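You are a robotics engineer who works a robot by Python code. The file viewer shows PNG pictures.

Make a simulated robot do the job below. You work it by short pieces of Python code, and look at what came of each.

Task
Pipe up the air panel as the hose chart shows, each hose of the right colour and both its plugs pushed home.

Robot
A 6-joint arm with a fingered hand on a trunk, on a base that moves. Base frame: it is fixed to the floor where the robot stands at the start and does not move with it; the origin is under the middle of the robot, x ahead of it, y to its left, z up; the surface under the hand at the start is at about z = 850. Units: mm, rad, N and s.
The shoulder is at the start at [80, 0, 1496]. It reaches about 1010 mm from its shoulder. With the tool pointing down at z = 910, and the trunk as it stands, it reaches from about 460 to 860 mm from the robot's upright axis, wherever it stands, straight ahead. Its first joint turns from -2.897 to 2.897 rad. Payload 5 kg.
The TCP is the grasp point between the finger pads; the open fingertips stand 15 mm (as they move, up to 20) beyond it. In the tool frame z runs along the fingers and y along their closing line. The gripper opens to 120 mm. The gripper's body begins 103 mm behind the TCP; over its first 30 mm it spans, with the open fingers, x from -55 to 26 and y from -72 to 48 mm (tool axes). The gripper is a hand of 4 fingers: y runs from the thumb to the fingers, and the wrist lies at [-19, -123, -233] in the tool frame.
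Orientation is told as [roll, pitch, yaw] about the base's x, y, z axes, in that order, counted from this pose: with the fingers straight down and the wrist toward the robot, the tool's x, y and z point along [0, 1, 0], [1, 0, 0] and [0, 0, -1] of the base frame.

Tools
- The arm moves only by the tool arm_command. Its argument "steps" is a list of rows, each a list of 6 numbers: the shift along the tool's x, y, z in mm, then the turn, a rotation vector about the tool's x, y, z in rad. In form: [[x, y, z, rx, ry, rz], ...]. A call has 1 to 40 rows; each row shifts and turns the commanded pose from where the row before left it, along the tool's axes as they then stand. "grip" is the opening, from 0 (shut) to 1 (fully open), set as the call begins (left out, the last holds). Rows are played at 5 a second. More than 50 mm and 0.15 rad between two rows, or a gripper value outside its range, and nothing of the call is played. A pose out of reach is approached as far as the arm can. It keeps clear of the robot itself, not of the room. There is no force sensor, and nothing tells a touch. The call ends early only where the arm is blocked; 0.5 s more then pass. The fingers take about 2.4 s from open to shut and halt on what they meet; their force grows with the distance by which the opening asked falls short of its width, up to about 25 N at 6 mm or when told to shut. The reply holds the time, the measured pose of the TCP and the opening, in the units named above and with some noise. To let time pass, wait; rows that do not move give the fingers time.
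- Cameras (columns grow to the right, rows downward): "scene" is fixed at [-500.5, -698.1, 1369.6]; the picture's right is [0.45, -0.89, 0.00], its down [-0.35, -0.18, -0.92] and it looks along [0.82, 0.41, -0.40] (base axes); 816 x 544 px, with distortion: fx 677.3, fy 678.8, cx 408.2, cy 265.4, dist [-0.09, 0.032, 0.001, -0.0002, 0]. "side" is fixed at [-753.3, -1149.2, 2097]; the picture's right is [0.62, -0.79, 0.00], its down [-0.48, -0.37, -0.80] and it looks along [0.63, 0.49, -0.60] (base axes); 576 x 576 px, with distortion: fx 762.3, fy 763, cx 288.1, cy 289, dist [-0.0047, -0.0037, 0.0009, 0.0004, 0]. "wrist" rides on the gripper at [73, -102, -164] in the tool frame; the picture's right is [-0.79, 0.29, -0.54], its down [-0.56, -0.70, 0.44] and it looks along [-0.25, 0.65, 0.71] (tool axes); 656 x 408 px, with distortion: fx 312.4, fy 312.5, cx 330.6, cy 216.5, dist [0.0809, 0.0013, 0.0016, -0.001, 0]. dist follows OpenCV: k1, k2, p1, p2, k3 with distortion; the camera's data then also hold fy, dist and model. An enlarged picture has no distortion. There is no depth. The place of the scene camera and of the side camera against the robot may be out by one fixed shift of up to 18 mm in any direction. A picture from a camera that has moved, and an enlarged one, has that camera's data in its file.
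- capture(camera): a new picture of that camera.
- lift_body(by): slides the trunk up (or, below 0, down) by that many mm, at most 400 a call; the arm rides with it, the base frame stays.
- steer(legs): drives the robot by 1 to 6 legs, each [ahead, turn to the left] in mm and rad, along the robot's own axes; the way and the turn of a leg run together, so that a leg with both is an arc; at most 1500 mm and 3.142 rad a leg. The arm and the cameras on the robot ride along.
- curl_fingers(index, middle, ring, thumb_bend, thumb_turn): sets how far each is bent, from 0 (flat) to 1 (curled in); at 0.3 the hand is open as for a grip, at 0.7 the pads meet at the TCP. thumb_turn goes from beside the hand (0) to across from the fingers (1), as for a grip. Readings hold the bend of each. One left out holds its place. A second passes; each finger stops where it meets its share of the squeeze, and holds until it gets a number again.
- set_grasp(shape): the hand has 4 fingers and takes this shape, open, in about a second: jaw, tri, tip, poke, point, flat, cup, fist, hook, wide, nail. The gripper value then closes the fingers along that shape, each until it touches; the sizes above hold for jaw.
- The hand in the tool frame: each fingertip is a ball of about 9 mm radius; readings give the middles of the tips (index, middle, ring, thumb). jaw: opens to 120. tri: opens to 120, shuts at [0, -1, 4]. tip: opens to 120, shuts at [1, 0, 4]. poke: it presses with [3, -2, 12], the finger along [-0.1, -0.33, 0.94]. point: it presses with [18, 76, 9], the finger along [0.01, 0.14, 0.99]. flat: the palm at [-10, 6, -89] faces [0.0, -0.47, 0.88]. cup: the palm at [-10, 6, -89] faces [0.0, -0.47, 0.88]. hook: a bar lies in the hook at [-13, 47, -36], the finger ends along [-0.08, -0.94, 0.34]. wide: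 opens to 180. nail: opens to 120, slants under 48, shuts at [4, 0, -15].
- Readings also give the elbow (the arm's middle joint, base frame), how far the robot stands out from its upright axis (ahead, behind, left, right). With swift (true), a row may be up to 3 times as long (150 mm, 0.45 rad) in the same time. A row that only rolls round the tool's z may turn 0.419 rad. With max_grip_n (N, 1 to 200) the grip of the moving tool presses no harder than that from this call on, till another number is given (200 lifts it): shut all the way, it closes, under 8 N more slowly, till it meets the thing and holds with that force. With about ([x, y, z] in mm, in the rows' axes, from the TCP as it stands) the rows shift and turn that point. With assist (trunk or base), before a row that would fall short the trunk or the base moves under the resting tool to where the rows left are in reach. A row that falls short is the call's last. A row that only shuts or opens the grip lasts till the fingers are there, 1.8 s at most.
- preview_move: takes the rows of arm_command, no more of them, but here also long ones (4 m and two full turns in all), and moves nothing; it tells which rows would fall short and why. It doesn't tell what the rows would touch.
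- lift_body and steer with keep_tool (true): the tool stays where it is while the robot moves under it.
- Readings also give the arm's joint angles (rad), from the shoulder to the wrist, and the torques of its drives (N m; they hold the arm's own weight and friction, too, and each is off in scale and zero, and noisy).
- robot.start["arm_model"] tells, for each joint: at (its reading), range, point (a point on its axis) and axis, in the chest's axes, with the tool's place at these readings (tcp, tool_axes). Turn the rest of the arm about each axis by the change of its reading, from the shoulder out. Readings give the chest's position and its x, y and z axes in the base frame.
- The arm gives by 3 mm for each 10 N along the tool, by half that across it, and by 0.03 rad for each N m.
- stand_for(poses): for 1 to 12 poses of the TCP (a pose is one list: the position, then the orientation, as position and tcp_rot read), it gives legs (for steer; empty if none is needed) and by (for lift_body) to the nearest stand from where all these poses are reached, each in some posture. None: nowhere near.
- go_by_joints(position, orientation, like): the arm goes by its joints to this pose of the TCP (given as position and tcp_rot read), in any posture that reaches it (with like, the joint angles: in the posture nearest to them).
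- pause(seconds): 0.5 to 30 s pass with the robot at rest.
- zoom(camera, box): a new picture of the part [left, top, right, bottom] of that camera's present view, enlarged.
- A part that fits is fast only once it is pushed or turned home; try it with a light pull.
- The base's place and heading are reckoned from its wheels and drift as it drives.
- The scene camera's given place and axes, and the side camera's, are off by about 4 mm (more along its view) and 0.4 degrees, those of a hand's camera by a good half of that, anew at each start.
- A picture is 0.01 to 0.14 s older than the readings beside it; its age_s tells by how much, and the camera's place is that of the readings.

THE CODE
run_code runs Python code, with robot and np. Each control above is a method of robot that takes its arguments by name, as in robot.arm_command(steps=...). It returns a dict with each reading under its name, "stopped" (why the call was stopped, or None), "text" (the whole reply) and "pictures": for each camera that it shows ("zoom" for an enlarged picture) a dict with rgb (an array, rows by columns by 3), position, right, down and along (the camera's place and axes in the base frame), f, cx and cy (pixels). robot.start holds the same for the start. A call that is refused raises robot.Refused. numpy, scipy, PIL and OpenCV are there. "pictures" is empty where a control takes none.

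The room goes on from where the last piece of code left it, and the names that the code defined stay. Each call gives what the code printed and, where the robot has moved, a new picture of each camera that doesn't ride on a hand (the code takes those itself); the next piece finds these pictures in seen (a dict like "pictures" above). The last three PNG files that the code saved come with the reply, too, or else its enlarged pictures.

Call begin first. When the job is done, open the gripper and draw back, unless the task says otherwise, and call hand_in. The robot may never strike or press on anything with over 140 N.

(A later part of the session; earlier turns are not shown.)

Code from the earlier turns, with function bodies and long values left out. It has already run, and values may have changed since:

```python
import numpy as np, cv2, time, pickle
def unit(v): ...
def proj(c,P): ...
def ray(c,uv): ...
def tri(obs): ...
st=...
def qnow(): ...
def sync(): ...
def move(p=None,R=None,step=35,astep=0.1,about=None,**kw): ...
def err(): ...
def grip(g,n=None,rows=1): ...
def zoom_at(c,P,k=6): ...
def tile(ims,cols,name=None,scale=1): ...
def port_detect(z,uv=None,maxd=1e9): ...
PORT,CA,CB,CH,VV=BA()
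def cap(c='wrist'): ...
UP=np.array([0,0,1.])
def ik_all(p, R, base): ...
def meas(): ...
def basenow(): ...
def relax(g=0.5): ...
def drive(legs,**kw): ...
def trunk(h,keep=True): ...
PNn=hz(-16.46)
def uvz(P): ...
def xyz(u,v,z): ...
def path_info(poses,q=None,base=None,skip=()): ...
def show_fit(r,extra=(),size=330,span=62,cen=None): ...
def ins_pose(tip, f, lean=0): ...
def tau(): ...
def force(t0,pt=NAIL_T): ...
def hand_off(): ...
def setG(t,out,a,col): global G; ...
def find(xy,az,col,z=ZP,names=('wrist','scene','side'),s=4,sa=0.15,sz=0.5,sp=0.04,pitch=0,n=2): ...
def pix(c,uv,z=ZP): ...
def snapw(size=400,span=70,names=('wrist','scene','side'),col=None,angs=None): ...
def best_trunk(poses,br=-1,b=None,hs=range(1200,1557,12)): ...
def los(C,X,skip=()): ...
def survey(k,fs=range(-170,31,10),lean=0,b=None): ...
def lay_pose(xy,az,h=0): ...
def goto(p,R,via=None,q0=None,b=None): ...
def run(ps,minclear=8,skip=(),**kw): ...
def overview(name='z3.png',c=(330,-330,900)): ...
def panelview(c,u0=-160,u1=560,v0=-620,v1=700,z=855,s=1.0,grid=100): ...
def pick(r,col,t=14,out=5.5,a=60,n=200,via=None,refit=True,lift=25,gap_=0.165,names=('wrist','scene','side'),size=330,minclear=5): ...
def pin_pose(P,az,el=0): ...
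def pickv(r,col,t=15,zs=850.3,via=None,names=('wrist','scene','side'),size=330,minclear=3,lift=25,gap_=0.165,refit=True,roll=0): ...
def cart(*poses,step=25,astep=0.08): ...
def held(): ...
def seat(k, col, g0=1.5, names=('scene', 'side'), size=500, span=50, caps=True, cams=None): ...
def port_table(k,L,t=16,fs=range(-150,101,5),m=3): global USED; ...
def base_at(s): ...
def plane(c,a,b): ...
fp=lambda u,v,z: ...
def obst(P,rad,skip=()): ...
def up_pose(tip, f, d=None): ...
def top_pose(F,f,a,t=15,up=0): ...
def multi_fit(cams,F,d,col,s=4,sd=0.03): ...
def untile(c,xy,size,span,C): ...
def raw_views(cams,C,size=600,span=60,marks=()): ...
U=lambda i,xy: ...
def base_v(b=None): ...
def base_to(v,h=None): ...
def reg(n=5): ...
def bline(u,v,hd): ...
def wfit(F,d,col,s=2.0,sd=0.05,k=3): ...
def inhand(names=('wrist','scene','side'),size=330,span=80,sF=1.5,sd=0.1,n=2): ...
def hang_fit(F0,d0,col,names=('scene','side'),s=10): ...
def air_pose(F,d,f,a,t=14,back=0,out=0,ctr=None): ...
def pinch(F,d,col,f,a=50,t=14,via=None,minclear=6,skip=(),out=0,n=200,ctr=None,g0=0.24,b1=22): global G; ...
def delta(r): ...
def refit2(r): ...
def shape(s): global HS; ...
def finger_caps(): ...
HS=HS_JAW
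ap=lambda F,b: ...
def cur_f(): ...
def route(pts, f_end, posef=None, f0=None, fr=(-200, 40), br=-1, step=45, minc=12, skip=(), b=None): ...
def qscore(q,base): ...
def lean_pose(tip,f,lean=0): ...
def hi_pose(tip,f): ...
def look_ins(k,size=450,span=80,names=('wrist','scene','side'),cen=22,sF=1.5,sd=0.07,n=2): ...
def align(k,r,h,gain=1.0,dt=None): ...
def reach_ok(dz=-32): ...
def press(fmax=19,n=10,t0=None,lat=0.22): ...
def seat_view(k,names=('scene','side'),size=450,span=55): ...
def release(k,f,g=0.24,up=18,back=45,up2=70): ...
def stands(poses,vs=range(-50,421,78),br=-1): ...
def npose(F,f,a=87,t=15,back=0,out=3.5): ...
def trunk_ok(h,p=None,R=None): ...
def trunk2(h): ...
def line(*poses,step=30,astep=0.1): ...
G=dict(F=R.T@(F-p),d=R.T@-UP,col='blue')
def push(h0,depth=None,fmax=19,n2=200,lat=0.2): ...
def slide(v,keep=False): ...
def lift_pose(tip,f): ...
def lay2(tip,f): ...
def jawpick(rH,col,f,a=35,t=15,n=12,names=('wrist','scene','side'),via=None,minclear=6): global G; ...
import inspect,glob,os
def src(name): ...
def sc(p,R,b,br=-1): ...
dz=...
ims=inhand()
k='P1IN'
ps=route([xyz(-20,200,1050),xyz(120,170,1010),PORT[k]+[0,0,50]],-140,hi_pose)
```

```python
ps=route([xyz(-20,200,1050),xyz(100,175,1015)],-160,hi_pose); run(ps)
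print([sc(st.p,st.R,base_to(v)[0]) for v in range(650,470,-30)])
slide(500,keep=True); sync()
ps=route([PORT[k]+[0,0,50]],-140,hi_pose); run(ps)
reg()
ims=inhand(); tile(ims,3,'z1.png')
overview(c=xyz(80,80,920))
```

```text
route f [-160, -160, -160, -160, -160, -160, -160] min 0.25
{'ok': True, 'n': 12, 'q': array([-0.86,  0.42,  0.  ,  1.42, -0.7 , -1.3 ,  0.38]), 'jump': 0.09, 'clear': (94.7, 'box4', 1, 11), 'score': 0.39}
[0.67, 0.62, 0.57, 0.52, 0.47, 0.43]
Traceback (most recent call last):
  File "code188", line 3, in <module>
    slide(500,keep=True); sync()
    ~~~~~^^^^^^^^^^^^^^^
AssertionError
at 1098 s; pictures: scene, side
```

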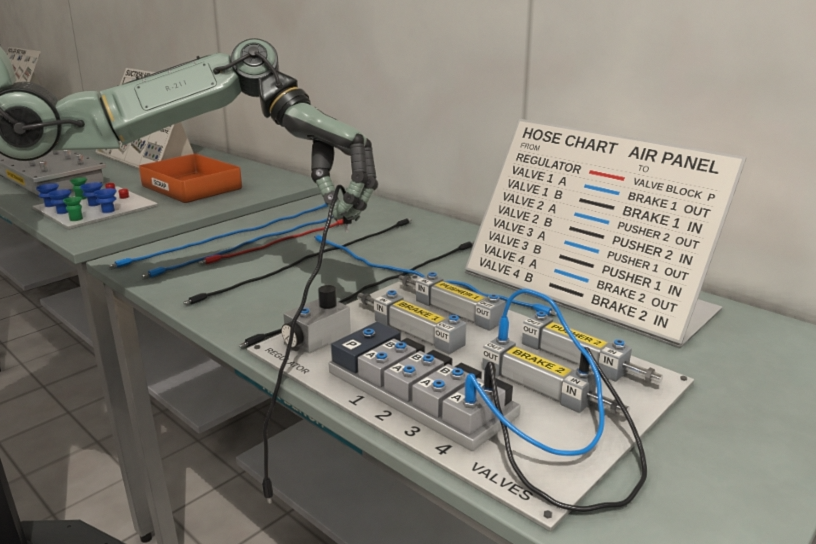

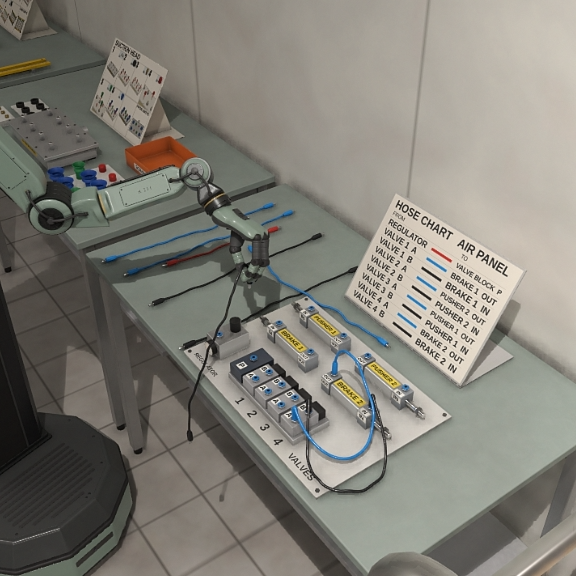

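```python
print({k_:v for k_,v in st.r.items() if 'out' in k_ or 'stand' in k_ or 'reach' in k_})
code='''
def slide(v,keep=False):
    b,s=base_to(v); u=uvz([b[0],b[1],0])[0]; assert -60<=v<=800 and u<-235
    v0=base_v()
    for x in np.linspace(v0,v,12):
        bb=base_to(x)[0]; U=uvz([bb[0],bb[1],0]); assert min(np.hypot(U[0]+45,U[1]-l) for l in (735,830,-460))>385,(U,)
    if abs(s)>5: drive([[float(s),0]],keep_tool=keep)
'''
open('libZ3.py','w').write(code); exec(code)
slide(500,keep=True); sync(); print(uvz([*basenow()[:2],0]),basenow())
ps=route([PORT[k]+[0,0,50]],-140,hi_pose); run(ps)
reg()
ims=inhand(); tile(ims,3,'z1.png')
overview(c=xyz(80,80,920))
```

```text
{"joints allow a turn about the tool's z of": [1.222, -2.094], 'stands out': [651.0, 296.0, 493.0, 338.0]}
[-46.1, 261.6, -1.6] None 
[-392.15  498.27    0.  ] (np.float64(-46.41809501488058), np.float64(267.19253825011754), np.float64(-1.5822406988329225), np.float64(1555.6))
route f [-160, -160, -160, -150, -140] min 0.25
{'ok': True, 'n': 8, 'q': array([-1.06,  0.49,  0.  ,  1.14, -0.69, -1.05,  0.41]), 'jump': 0.1, 'clear': (68.0, 'P1IN', 0, 7), 'score': 0.45}
no registration 1
G [ 3.5   4.64 16.75] a 21.2 yaw -0.9 [(25, 50), (91, 102), (38, 43)] w 1.7
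at 1113 s; pictures: scene, side, z1.png, z3.png
```

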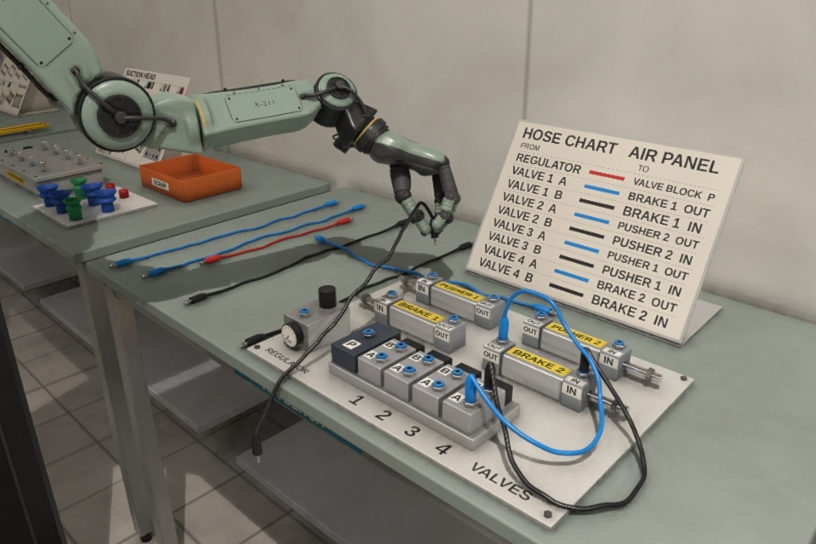

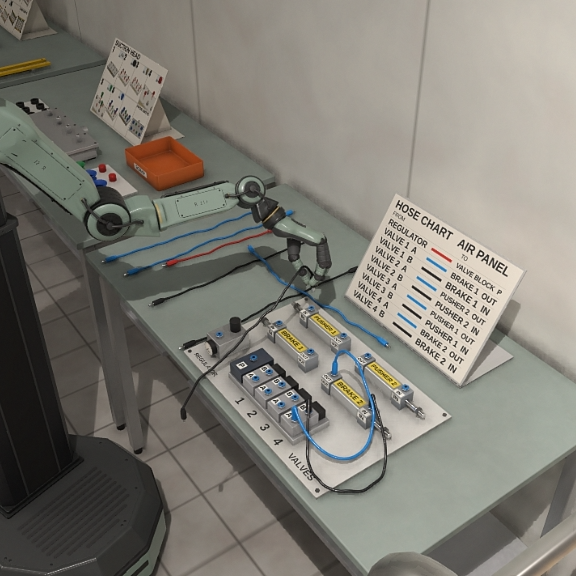

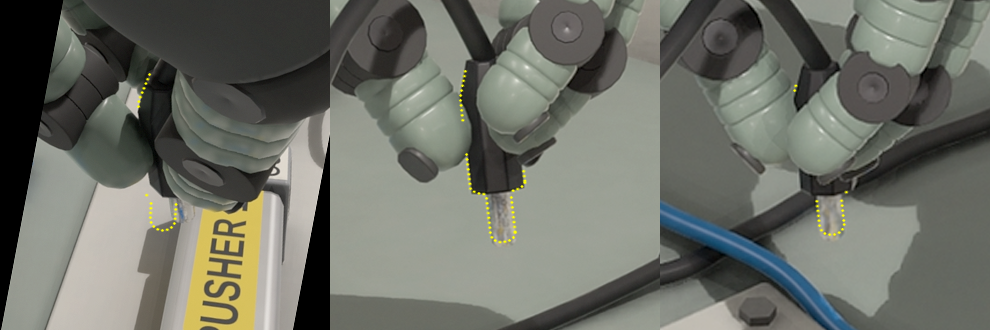

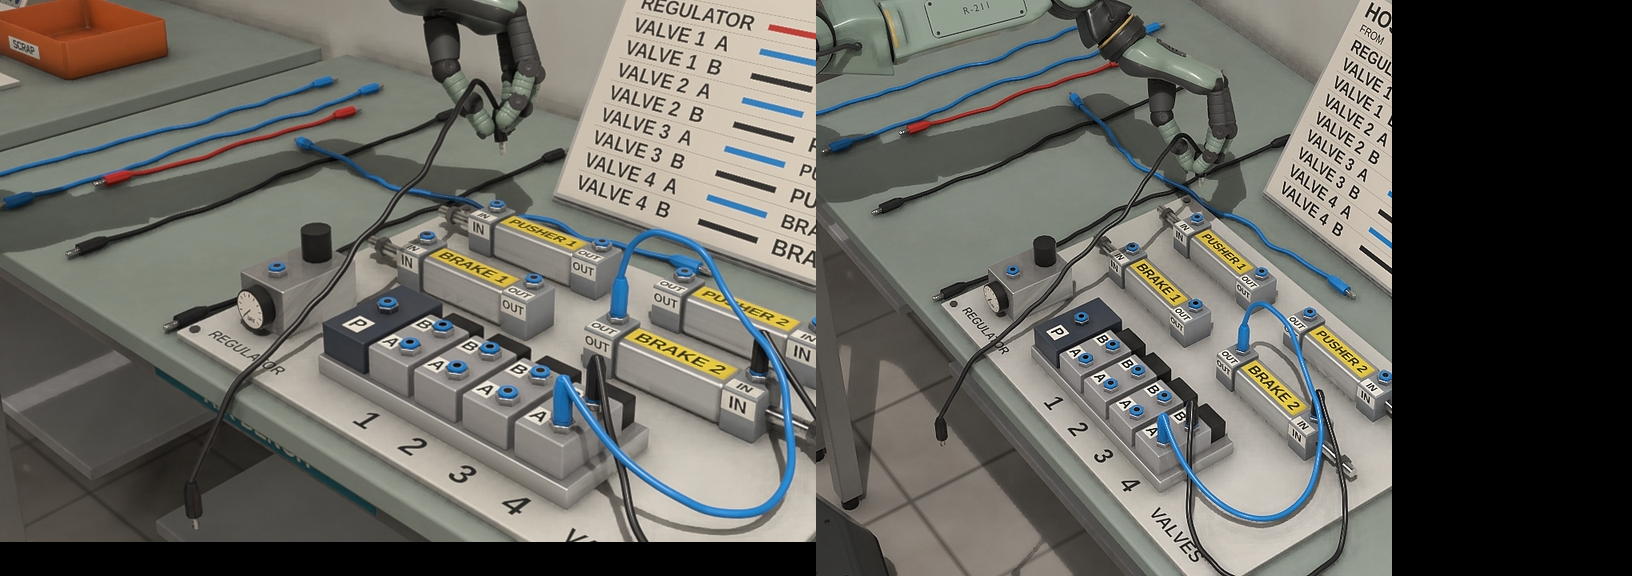

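```python
print(src('register')[1]); print(src('see_ports')[1])
r,ims=look_ins(k,names=('scene','side'),cen=50)
align(k,r,22); relax(0.6)
r,ims=look_ins(k,sF=2.5)
tile(ims,3,'z1.png')
```

```text
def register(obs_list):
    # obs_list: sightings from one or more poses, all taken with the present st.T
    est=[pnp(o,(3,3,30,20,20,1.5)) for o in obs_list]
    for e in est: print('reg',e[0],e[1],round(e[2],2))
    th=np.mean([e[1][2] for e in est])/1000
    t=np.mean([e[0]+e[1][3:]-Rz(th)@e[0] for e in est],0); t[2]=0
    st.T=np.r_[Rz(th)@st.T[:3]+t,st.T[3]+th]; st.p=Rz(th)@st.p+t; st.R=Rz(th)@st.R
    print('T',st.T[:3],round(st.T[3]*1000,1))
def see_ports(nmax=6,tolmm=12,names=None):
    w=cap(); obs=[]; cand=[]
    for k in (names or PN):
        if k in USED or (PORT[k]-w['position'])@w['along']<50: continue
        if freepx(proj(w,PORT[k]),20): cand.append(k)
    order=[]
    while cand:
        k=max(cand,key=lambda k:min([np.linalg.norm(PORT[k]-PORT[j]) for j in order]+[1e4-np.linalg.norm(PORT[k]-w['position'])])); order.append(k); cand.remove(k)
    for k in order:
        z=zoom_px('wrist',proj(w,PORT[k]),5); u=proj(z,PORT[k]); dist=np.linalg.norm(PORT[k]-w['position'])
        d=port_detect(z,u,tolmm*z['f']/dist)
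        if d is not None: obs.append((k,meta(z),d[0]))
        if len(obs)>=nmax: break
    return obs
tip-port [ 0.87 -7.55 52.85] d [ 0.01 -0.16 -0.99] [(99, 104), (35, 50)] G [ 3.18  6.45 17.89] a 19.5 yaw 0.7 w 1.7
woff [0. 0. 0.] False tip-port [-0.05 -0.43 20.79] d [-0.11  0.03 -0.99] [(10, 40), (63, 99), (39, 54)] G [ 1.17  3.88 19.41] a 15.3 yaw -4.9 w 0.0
at 1122 s; pictures: scene, side, z1.png
```

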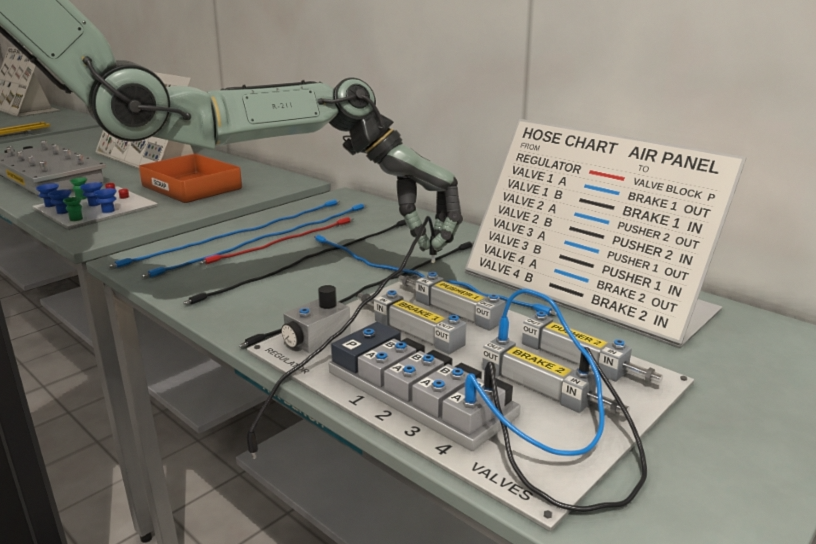

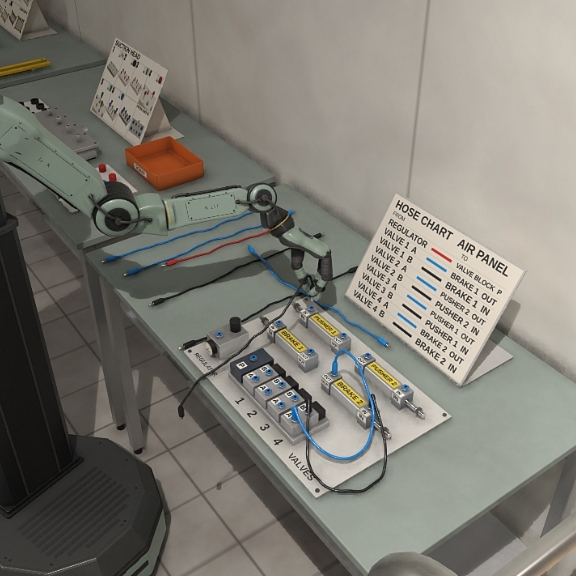

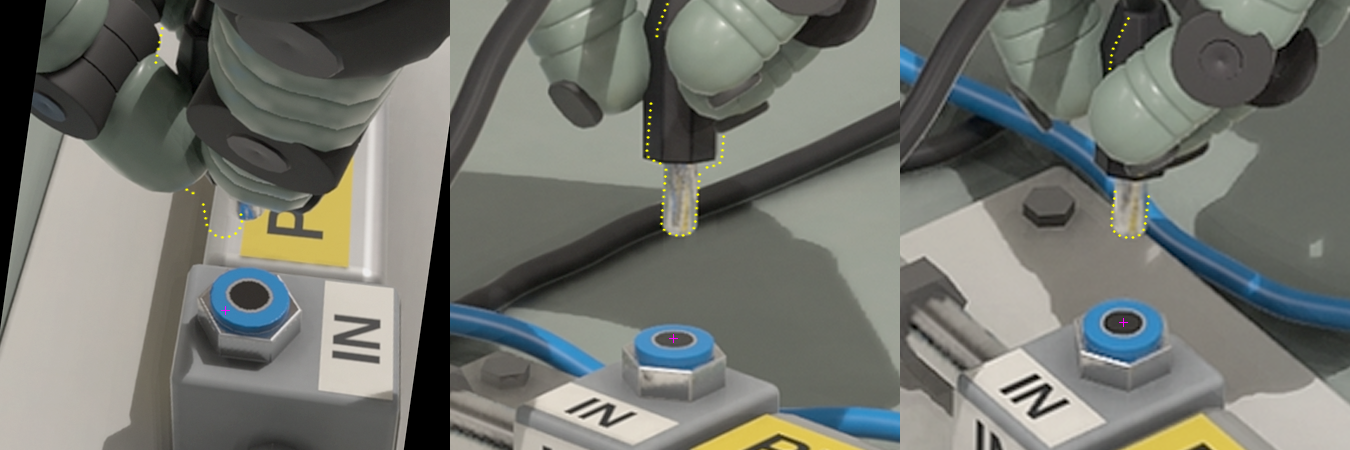

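```python
code='''
def reg1(k,tol=12,fixG=True):
    c=zoom_at('wrist',PORT[k],4); D=np.linalg.norm(PORT[k]-c['position']); o=port_detect(c,proj(c,PORT[k]),tol*c['f']/D)
    if o is None: print('port not seen'); return None
    rr=ray(c,o[0]); P=c['position']+rr*(PORT[k][2]-c['position'][2])/rr[2]; t=PORT[k]-P; t[2]=0
    st.T=np.r_[st.T[:3]+t,st.T[3]]; st.p=st.p+t; print('reg1 shift',t)
    if fixG: G['F']=G['F']-st.R.T@t
    return t
'''
open('libZ4.py','w').write(code); exec(code)
print(src('upd')[1])
reg1(k); grip(0,rows=1)
r,ims=look_ins(k,sF=2.0,n=3)
tile(ims,3,'z1.png')
```

```text
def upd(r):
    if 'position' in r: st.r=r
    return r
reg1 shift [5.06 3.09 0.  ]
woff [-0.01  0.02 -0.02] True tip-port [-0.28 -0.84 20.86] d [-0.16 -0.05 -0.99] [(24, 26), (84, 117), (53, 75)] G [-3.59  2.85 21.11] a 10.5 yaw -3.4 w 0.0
at 1124 s; pictures: scene, side, z1.png
```

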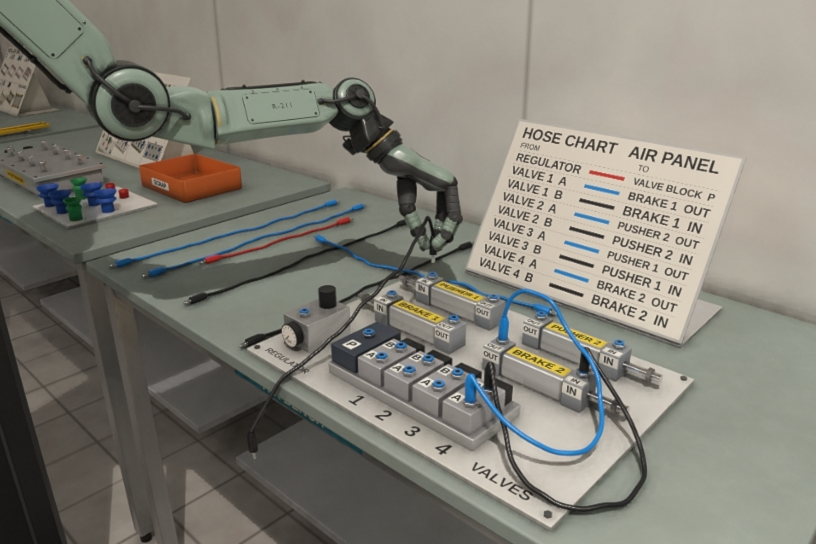

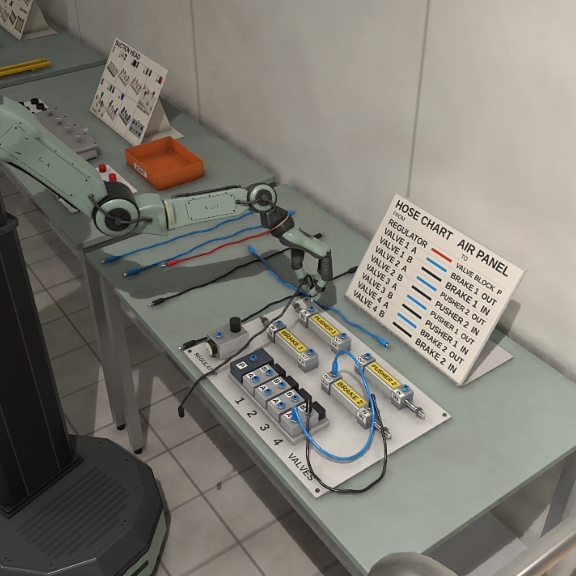

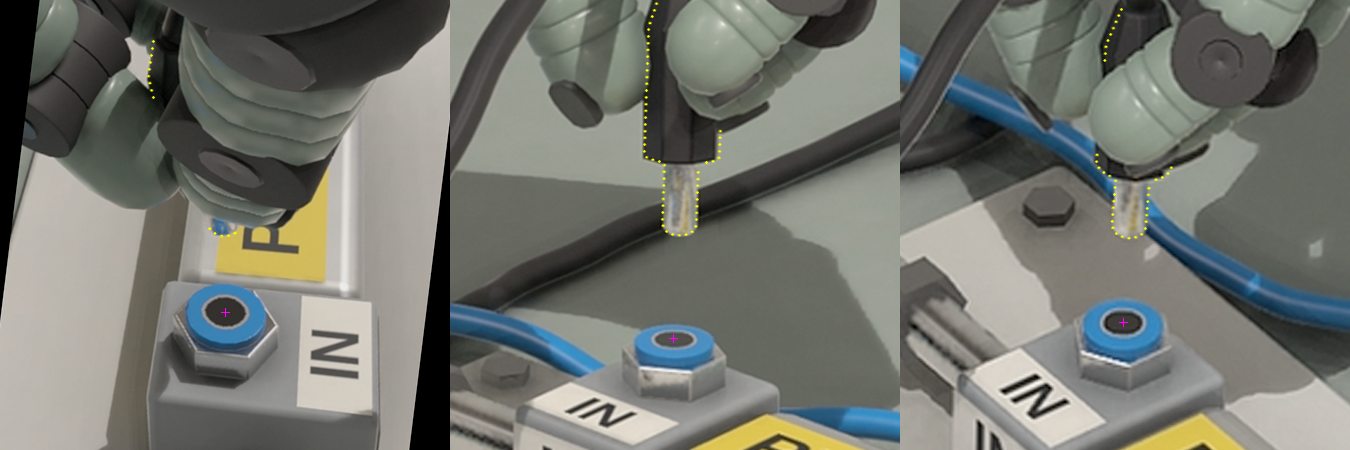

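```python
align(k,r,11,gain=0.8); relax(0.6)
r,ims=look_ins(k,sF=1.5,n=3,span=70)
tile(ims,3,'z1.png')
```

```text
woff [-1.69 -0.08  0.2 ] True tip-port [ 0.88 -0.31  9.78] d [-0.01 -0.04 -1.  ] [(21, 29), (92, 94), (33, 43)] G [-1.03  5.15 20.57] a 11.0 yaw -1.1 w 0.0
at 1125 s; pictures: scene, side, z1.png
```

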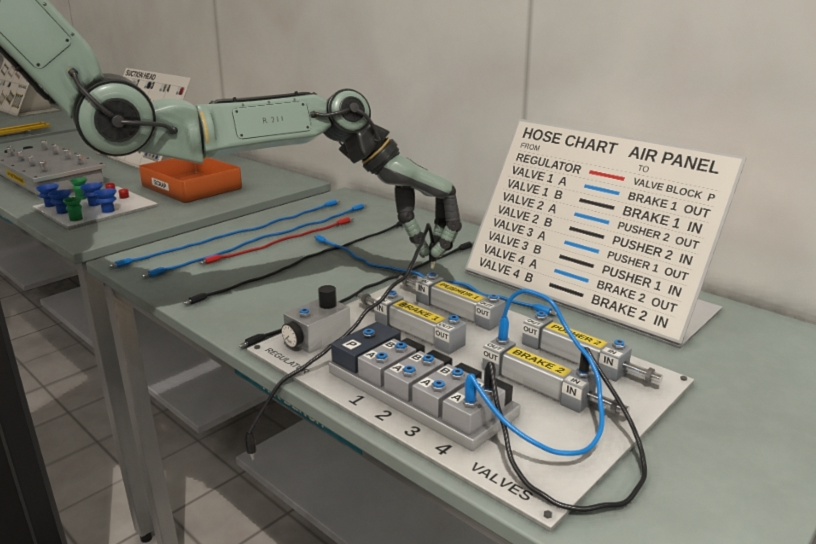

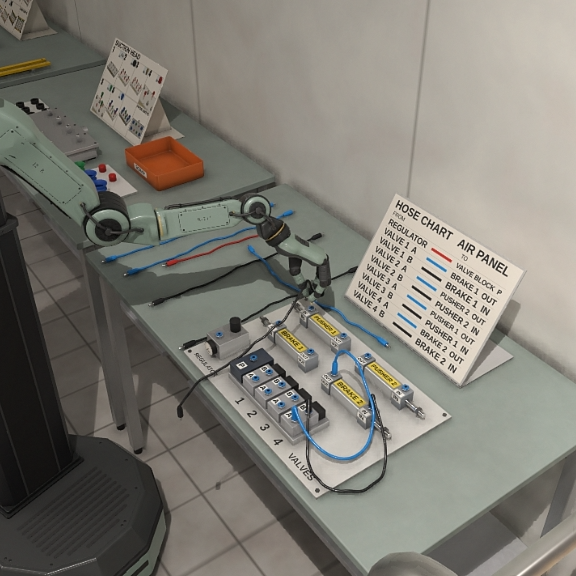

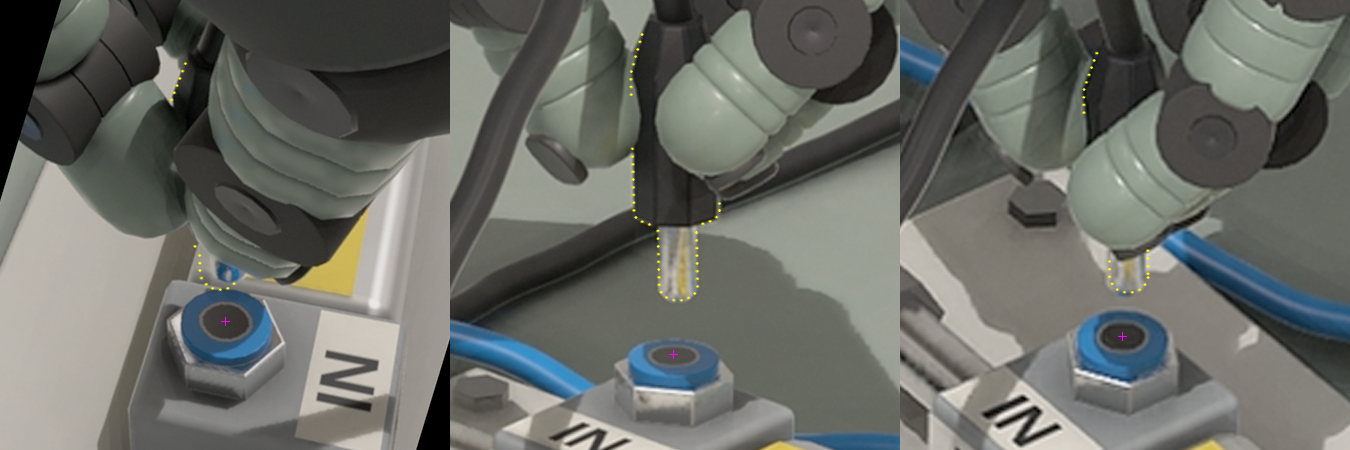

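```python
r['tip']=PORT[k]+[-0.2,-0.9,9.6]; r['d']=unit(np.array([-0.04,-0.045,-1]))
align(k,r,4,gain=0.9); relax(0.6)
r,ims=look_ins(k,sF=1.2,n=3,span=60,cen=16)
tile(ims,3,'z1.png'); print(reach_ok())
```

```text
woff [-1.69 -0.08  0.2 ] False tip-port [7.1  3.59 2.99] d [ 0.14  0.07 -0.99] [(20, 36), (74, 82), (16, 21)] G [ 3.77  6.28 21.41] a 18.1 yaw 0.1 w 0.0
True
at 1126 s; pictures: scene, side, z1.png
```

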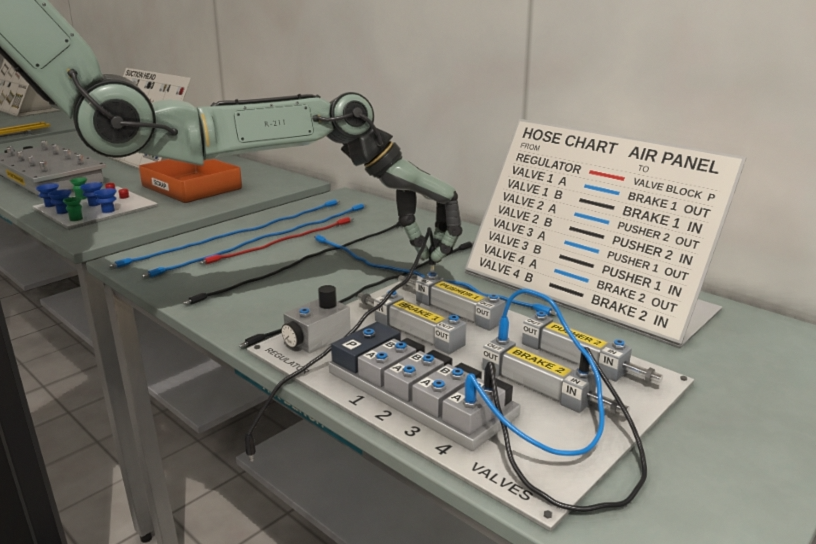

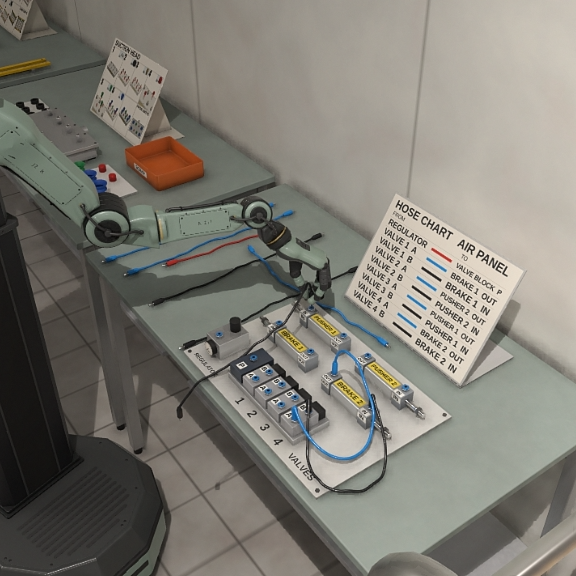

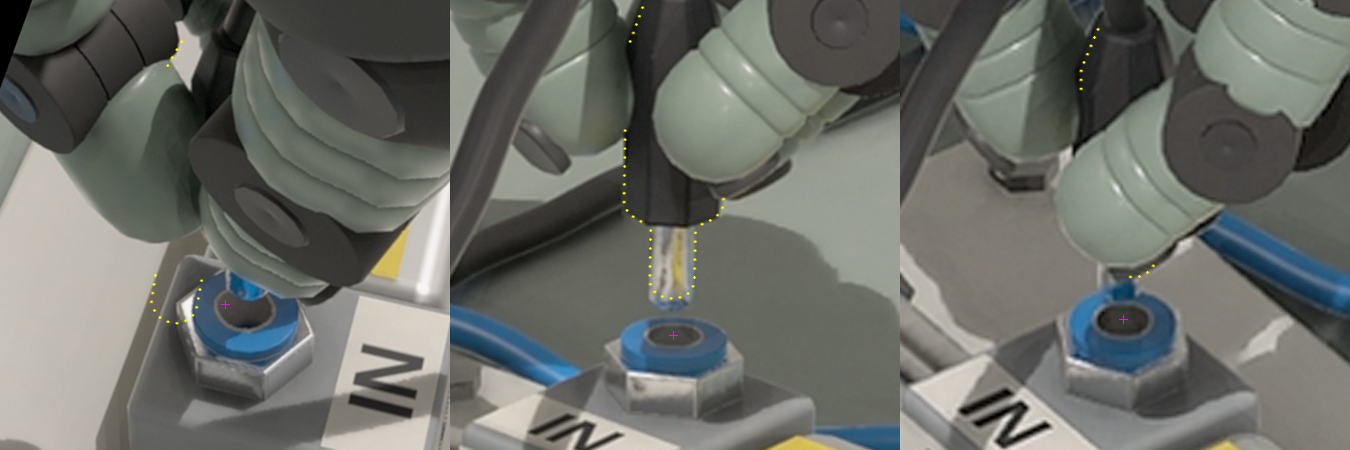

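```python
p,R=meas(); G['d']=R.T@(-UP); G['F']=R.T@(PORT[k]+[0,0,4+14.1]-p); print(G['F'],G['d'])
ok=push(4.0)
print(ok); tile(seat_view(k),2,'z1.png')
```

```text
[-2.02  5.08 21.15] [ 0.17 -0.03  0.99]
-1.9:-0(0,0) -0.2:-0(0,-1) 3.7:1(0,0) 3.6:2(0,0) 4.8:4(0,0) 6.9:6(0,0) 7.3:4(1,0) 8.2:6(1,0) 9.9:9(-0,1) 10.8:11(-0,2) 11.5:14(-1,2) 11.9:15(-2,3) 14.3:11(-0,1) 14.7:15(-1,2) w 0.0
True
at 1135 s; pictures: scene, side, z1.png
```

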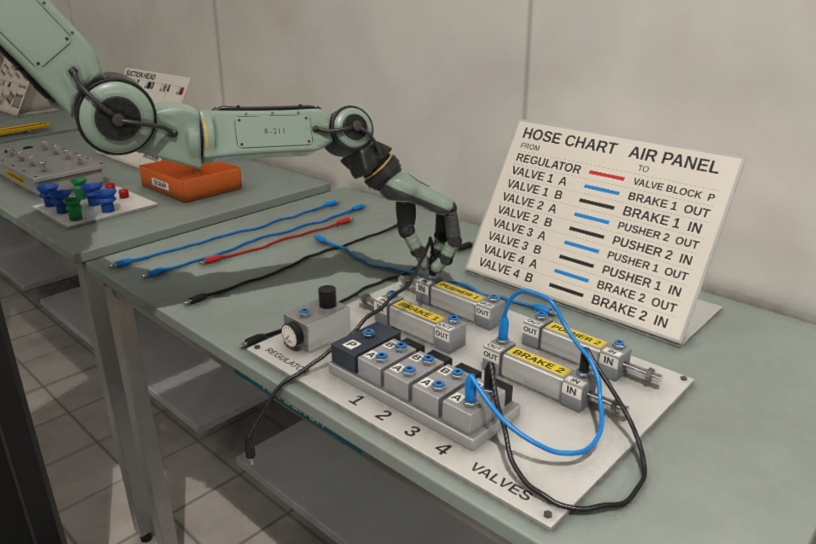

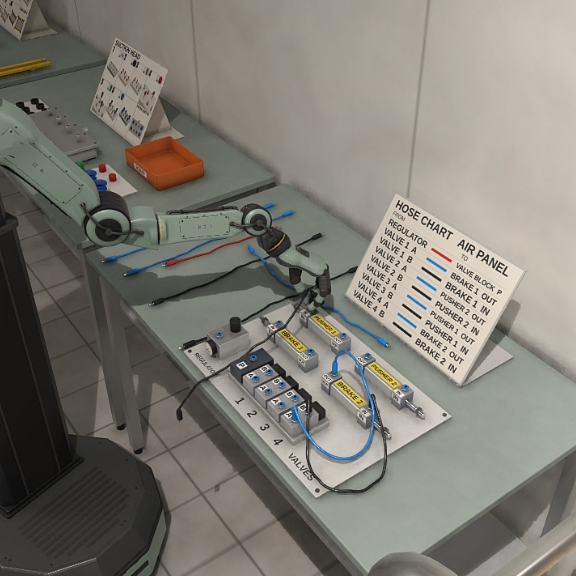

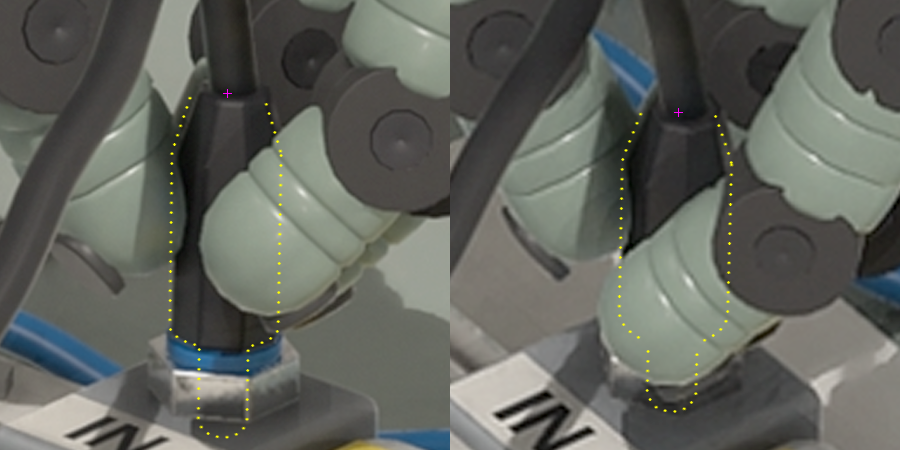

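```python
code='''
def tug(fp=4.5,n=7):
    pt=G['F']-14*unit(G['d']); zt=lambda:(meas()[0]+meas()[1]@pt)[2]; z0=zt(); log=[]
    move(st.p+[0,0,max(err()[2]*0.7,0)],tol=14)
    for i in range(n):
        move(st.p+[0,0,1.2],tol=14); f=force(st.t0,pt); log.append('%.1f:%.1f'%(zt()-z0,f[2]))
        if f[2]<-fp: break
    print('tug',' '.join(log))
'''
open('libZ5.py','w').write(code); exec(code)
print(err())
tug()
ims=seat_view(k)
release(k,-140)
ims+=seat_view(k)
tile(ims,4,'z1.png'); overview(c=xyz(80,80,920))
```

```text
[ 1.33 -0.67  8.67 -6.99 -4.01 -0.51]
tug -0.9:3.0 -0.8:1.2 -0.7:-1.7 -0.1:-2.0 0.1:-5.6
at 1142 s; pictures: scene, side, z1.png, z3.png
```

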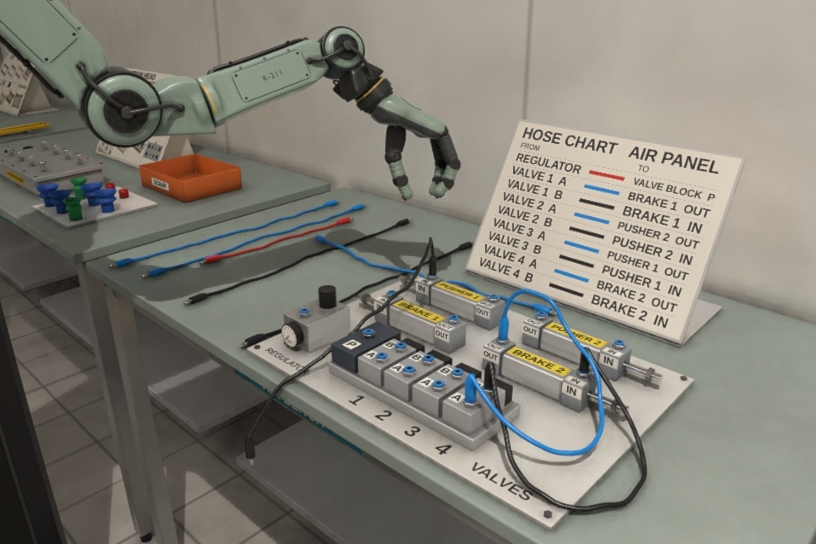

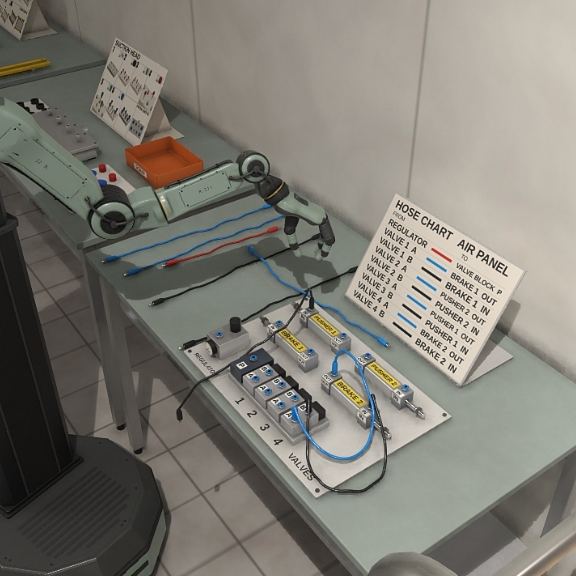

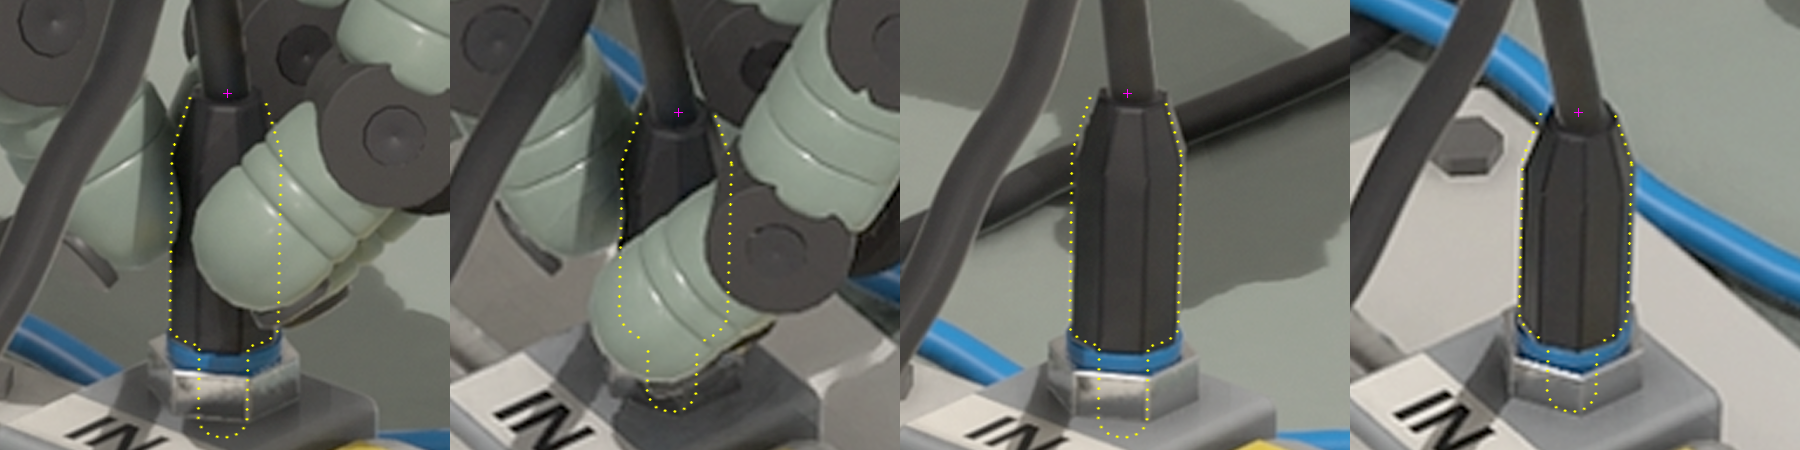

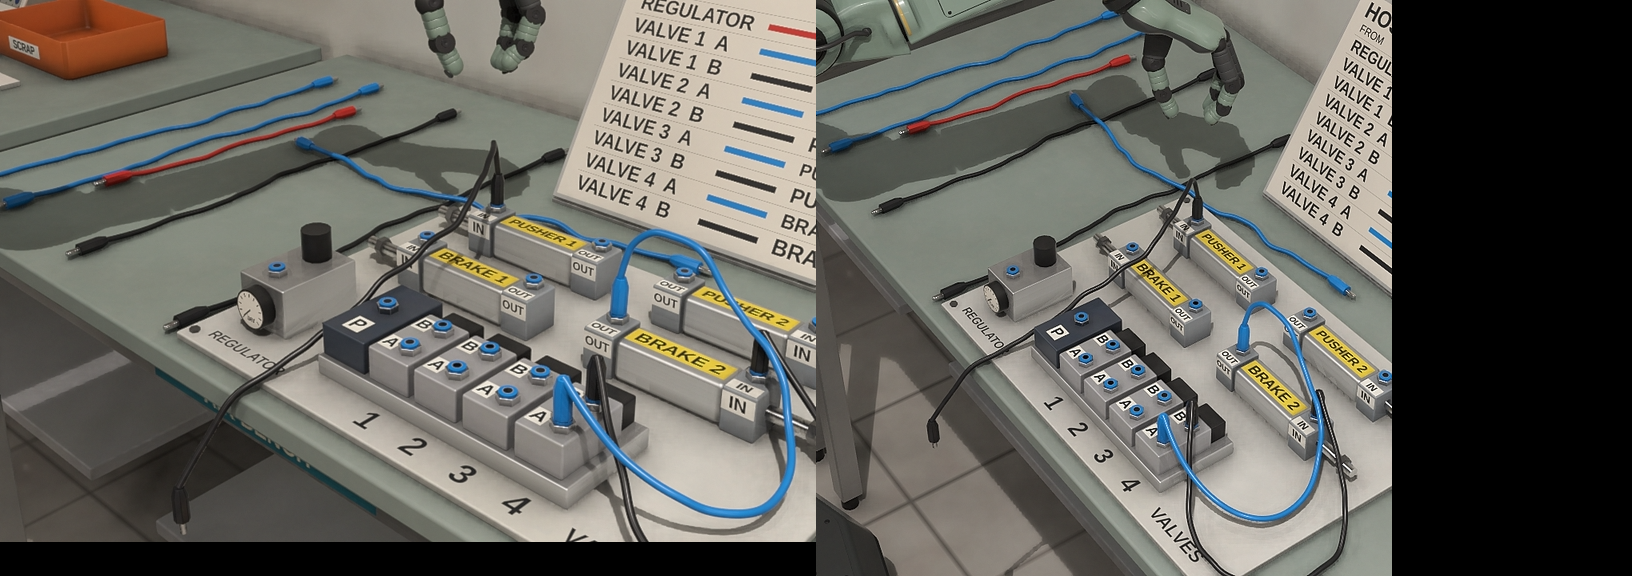

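```python
a,b=cap('scene'),cap('side')
P,res=tri([(a,np.array([250.5,458.])),(b,np.array([179.5,419.]))]); print(uvz(P),res)
rH=hang_fit(P,-UP,'black')
print(type(rH)); 
if isinstance(rH,tuple): rH=rH[0]
print(uvz(rH['F']),rH['d'])
tile(show_fit(rH,size=400,span=90),2,'z1.png')
HS_old=HS
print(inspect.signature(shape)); print(src('shape'))
for f in (-60,-70,-80):
    print(f,stands([npose(rH['F'],f,89,15,bk) for bk in (0,70)],vs=range(560,801,60)))
```

```text
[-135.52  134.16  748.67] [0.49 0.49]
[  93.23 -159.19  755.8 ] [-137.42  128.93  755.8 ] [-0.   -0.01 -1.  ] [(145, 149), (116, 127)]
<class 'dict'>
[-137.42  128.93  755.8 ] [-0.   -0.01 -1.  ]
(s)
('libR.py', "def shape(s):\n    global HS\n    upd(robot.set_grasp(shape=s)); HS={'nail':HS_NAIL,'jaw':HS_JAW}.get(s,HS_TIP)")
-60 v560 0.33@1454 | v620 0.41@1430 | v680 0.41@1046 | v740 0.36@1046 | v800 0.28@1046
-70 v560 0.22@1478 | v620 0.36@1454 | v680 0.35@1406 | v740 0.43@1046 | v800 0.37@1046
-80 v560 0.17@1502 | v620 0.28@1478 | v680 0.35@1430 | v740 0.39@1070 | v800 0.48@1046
at 1142 s; pictures: z1.png
```

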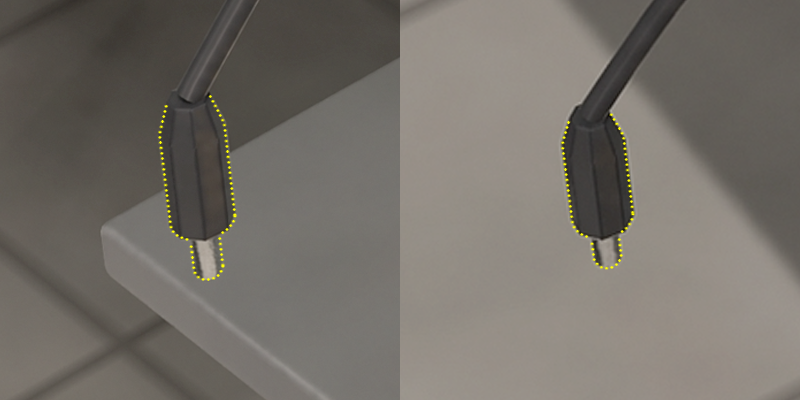

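```python
print([ (j['range']) for j in robot.start['arm_model']['joints']] if 'joints' in robot.start['arm_model'] else robot.start['arm_model'].keys())
G_save=G
setG(15,2.5,89,'black')
for v in (620,680,740):
  for h in (1046,1140,1240,1340,1430,1500):
    b=base_to(v,h)[0]
    o=[]
    for (p,R) in (npose(rH['F'],-70,89,15,0),ins_pose(PORT['3B']+[0,0,10],-90)):
        c=[x for x in ik_all(p,R,b)]
        o.append(' '.join('%s %.2f;'%(np.round(x[[0,1,3,4,5,6]],1),qscore(x,b)) for x in c if x[5]<0))
    print(v,h,o)
```

```text
dict_keys(['at', 'range', 'point', 'axis', 'slides', 'tcp', 'tool_axes'])
620 1046 ['[ 0.2 -0.1  2.2  1.3 -1.3 -2.5] 0.29;', '[-0.2  0.7  1.8  0.5 -0.9 -1.9] 0.36;']
620 1140 ['[ 0.2 -0.2  2.   1.4 -1.2 -2.8] 0.17;', '[-0.2  0.5  1.7  0.6 -0.8 -2.1] 0.47;']
620 1240 ['[ 0.2 -0.2  1.8  1.6 -1.2 -3.1] -0.14;', '[-0.2  0.4  1.5  0.9 -0.6 -2.3] 0.38;']
620 1340 ['[ 0.2 -0.1  1.4  1.7 -1.2  2.8] 0.12;', '[-0.2  0.4  1.3  1.3 -0.4 -2.8] 0.15;']
620 1430 ['[ 0.2  0.   0.9  1.8 -1.2  2.5] 0.47;', '[-0.2  0.4  1.   1.9 -0.5  2.8] 0.18;']
620 1500 ['', '[-0.2  0.6  0.5  2.4 -0.6  2.2] 0.12;']
680 1046 ['[ 0.1  0.1  2.1  1.3 -1.2 -2.5] 0.45;', '[-0.2  0.8  1.5  0.6 -0.8 -2. ] 0.40;']
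680 1140 ['[ 0.1 -0.   1.9  1.4 -1.2 -2.8] 0.18;', '[-0.2  0.7  1.4  0.8 -0.7 -2.2] 0.48;']
680 1240 ['[ 0.1 -0.   1.6  1.6 -1.1 -3.1] -0.14;', '[-0.2  0.6  1.3  1.  -0.5 -2.5] 0.34;']
680 1340 ['[ 0.1  0.1  1.2  1.7 -1.2  2.8] 0.14;', '[-0.2  0.6  1.   1.5 -0.5 -3.1] -0.13;']
680 1430 ['[ 0.1  0.2  0.6  1.8 -1.2  2.4] 0.29;', '[-0.2  0.7  0.5  2.2 -0.6  2.4] 0.11;']
680 1500 ['', '']
740 1046 ['[ 0.1  0.2  1.9  1.3 -1.2 -2.5] 0.43;', '[-0.2  0.9  1.2  0.7 -0.7 -2.2] 0.44;']
740 1140 ['[ 0.1  0.1  1.7  1.4 -1.1 -2.8] 0.15;', '[-0.2  0.8  1.1  0.9 -0.6 -2.4] 0.40;']
740 1240 ['[ 0.1  0.1  1.4  1.6 -1.1  3.1] -0.17;', '[-0.2  0.8  0.9  1.3 -0.5 -2.8] 0.13;']
740 1340 ['[ 0.1  0.2  1.   1.7 -1.1  2.8] 0.20;', '[-0.2  0.9  0.4  2.1 -0.5  2.6] 0.05;']
740 1430 ['', '']
740 1500 ['', '']
at 1142 s; pictures: none, as the robot has not moved
```

```python
def best_q(p,R,b,s7=1):
    c=[x for x in ik_all(p,R,b) if x[5]<0 and np.sign(x[6])==s7]
    return (qscore(c[0],b),c[0]) if c else (-9,None)
def table(poses,vs,hs,s7=1):
    print('     ',' '.join('%6d'%h for h in hs))
    for v in vs: print(v,' ',' '.join('%6.2f'%min(best_q(p,R,base_to(v,h)[0],s7)[0] for p,R in poses) for h in hs))
hs=range(1370,1557,30)
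table([npose(rH['F'],-70,89,15,bk) for bk in (0,70)],range(500,701,40),hs)
table([ins_pose(PORT['3B']+[0,0,h],-90) for h in (-20,40)],range(380,661,40),hs)
```

```text
1370   1400   1430   1460   1490   1520   1550
500    -0.32  -0.25  -0.16  -0.06   0.08   0.07  -9.00
540    -0.23  -0.16  -0.06   0.06   0.21  -9.00  -9.00
580    -0.10  -0.02   0.08   0.21   0.15  -9.00  -9.00
620     0.07   0.15   0.26   0.31  -9.00  -9.00  -9.00
660     0.21   0.32   0.40  -0.04  -9.00  -9.00  -9.00
700     0.22   0.34   0.12  -9.00  -9.00  -9.00  -9.00
        1370   1400   1430   1460   1490   1520   1550
380    -9.00  -9.00  -9.00  -9.00   0.05   0.09   0.15
420    -9.00  -9.00  -9.00  -9.00   0.09   0.13   0.18
460    -9.00  -9.00  -9.00  -9.00   0.08   0.17   0.22
500    -9.00  -9.00  -9.00  -0.15   0.11   0.21   0.26
540    -9.00  -9.00  -9.00  -0.07   0.17   0.25  -9.00
580    -9.00  -9.00  -9.00   0.04   0.25  -9.00  -9.00
620    -9.00  -9.00  -0.05   0.18  -9.00  -9.00  -9.00
660    -9.00  -0.09   0.04  -9.00  -9.00  -9.00  -9.00
at 1142 s; pictures: none, as the robot has not moved
```

```python
print(src('trunk_ok')[1]); print(src('jpath')[1]); print(src('trunk')[1])
move(st.p+[0,0,60]); slide(700); sync(); shape('nail'); grip(0.22,rows=1)
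H=1075; dz=basenow()[3]-H
tgt=npose(rH['F']+[0,0,dz]-15*PNn,-70,89,15,90)
ps=goto(*tgt); print(qnow(),{k_:x for k_,x in path_info(ps).items()})
print([uvz(p).round() for p,R in ps[::4]])
```

```text
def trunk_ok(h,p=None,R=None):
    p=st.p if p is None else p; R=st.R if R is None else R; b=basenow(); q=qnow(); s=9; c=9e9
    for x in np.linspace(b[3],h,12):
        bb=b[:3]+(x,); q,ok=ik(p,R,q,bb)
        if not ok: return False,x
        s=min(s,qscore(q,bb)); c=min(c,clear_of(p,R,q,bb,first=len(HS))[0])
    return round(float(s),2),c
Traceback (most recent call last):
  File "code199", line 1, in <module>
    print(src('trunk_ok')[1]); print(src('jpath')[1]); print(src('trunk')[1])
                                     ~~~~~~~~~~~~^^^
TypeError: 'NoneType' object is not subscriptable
at 1142 s; pictures: none, as the robot has not moved
```

```python
import subprocess
print(subprocess.run("grep -n -A6 -E 'def (trunk|jpath|drive|relax|sync)\\(' lib*.py | cut -c1-260",shell=True,capture_output=True,text=True).stdout)
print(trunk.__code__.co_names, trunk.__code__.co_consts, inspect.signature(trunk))
```

```text
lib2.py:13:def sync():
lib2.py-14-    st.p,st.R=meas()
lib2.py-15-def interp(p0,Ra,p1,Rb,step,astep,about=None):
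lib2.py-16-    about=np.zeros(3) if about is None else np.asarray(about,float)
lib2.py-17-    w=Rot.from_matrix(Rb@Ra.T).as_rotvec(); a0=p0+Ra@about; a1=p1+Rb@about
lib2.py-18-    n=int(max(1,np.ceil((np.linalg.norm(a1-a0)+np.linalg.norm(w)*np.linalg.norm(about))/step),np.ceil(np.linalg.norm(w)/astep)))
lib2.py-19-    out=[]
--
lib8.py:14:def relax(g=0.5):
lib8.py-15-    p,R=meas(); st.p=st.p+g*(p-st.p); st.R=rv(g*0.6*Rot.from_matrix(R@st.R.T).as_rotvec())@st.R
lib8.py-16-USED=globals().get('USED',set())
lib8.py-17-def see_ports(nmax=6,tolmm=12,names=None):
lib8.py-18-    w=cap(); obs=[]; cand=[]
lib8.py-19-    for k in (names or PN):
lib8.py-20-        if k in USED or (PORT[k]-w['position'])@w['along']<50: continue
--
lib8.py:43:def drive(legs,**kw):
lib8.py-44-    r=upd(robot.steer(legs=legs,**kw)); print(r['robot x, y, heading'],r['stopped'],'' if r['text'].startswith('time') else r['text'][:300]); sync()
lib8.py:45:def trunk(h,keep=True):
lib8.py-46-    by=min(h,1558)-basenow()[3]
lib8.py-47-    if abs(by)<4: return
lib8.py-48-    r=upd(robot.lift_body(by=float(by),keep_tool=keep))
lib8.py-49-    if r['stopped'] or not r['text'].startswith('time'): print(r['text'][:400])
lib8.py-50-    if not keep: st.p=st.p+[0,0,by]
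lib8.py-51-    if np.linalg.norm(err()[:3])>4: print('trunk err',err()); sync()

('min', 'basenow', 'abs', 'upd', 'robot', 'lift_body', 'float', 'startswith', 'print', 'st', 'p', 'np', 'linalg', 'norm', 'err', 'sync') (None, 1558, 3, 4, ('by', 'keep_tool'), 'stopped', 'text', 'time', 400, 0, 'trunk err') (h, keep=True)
at 1142 s; pictures: none, as the robot has not moved
```

```python
move(st.p+[0,0,60]); slide(700); sync(); shape('nail'); grip(0.22,rows=1)
H=1075; dz=basenow()[3]-H
tgt=npose(rH['F']+[0,0,dz]-15*PNn,-70,89,15,90)
ps=goto(*tgt); print(qnow(),{k_:x for k_,x in path_info(ps).items()})
print([uvz(p).round() for p,R in ps[::4]])
```

```text
[-37.4, 470.9, -1.604] None 
[-1.03  0.55  0.    1.43 -0.34 -1.36  0.24] {'ok': True, 'n': 26, 'q': array([ 0.31, -0.09,  0.  ,  2.17,  1.43, -1.36, -2.6 ]), 'margin': 0.39, 'jump': 0.14, 'clear': (143.7, 'box4', 1, 8), 'sing': 1.36, 'score': 0.3}
[array([ 212.,  367., 1093.]), array([ 127.,  295., 1069.]), array([  43.,  242., 1071.]), array([ -24.,  209., 1094.]), array([ -81.,  191., 1134.]), array([-132.,  184., 1183.]), array([-184.,  189., 1241.])]
at 1149 s; pictures: scene, side
```

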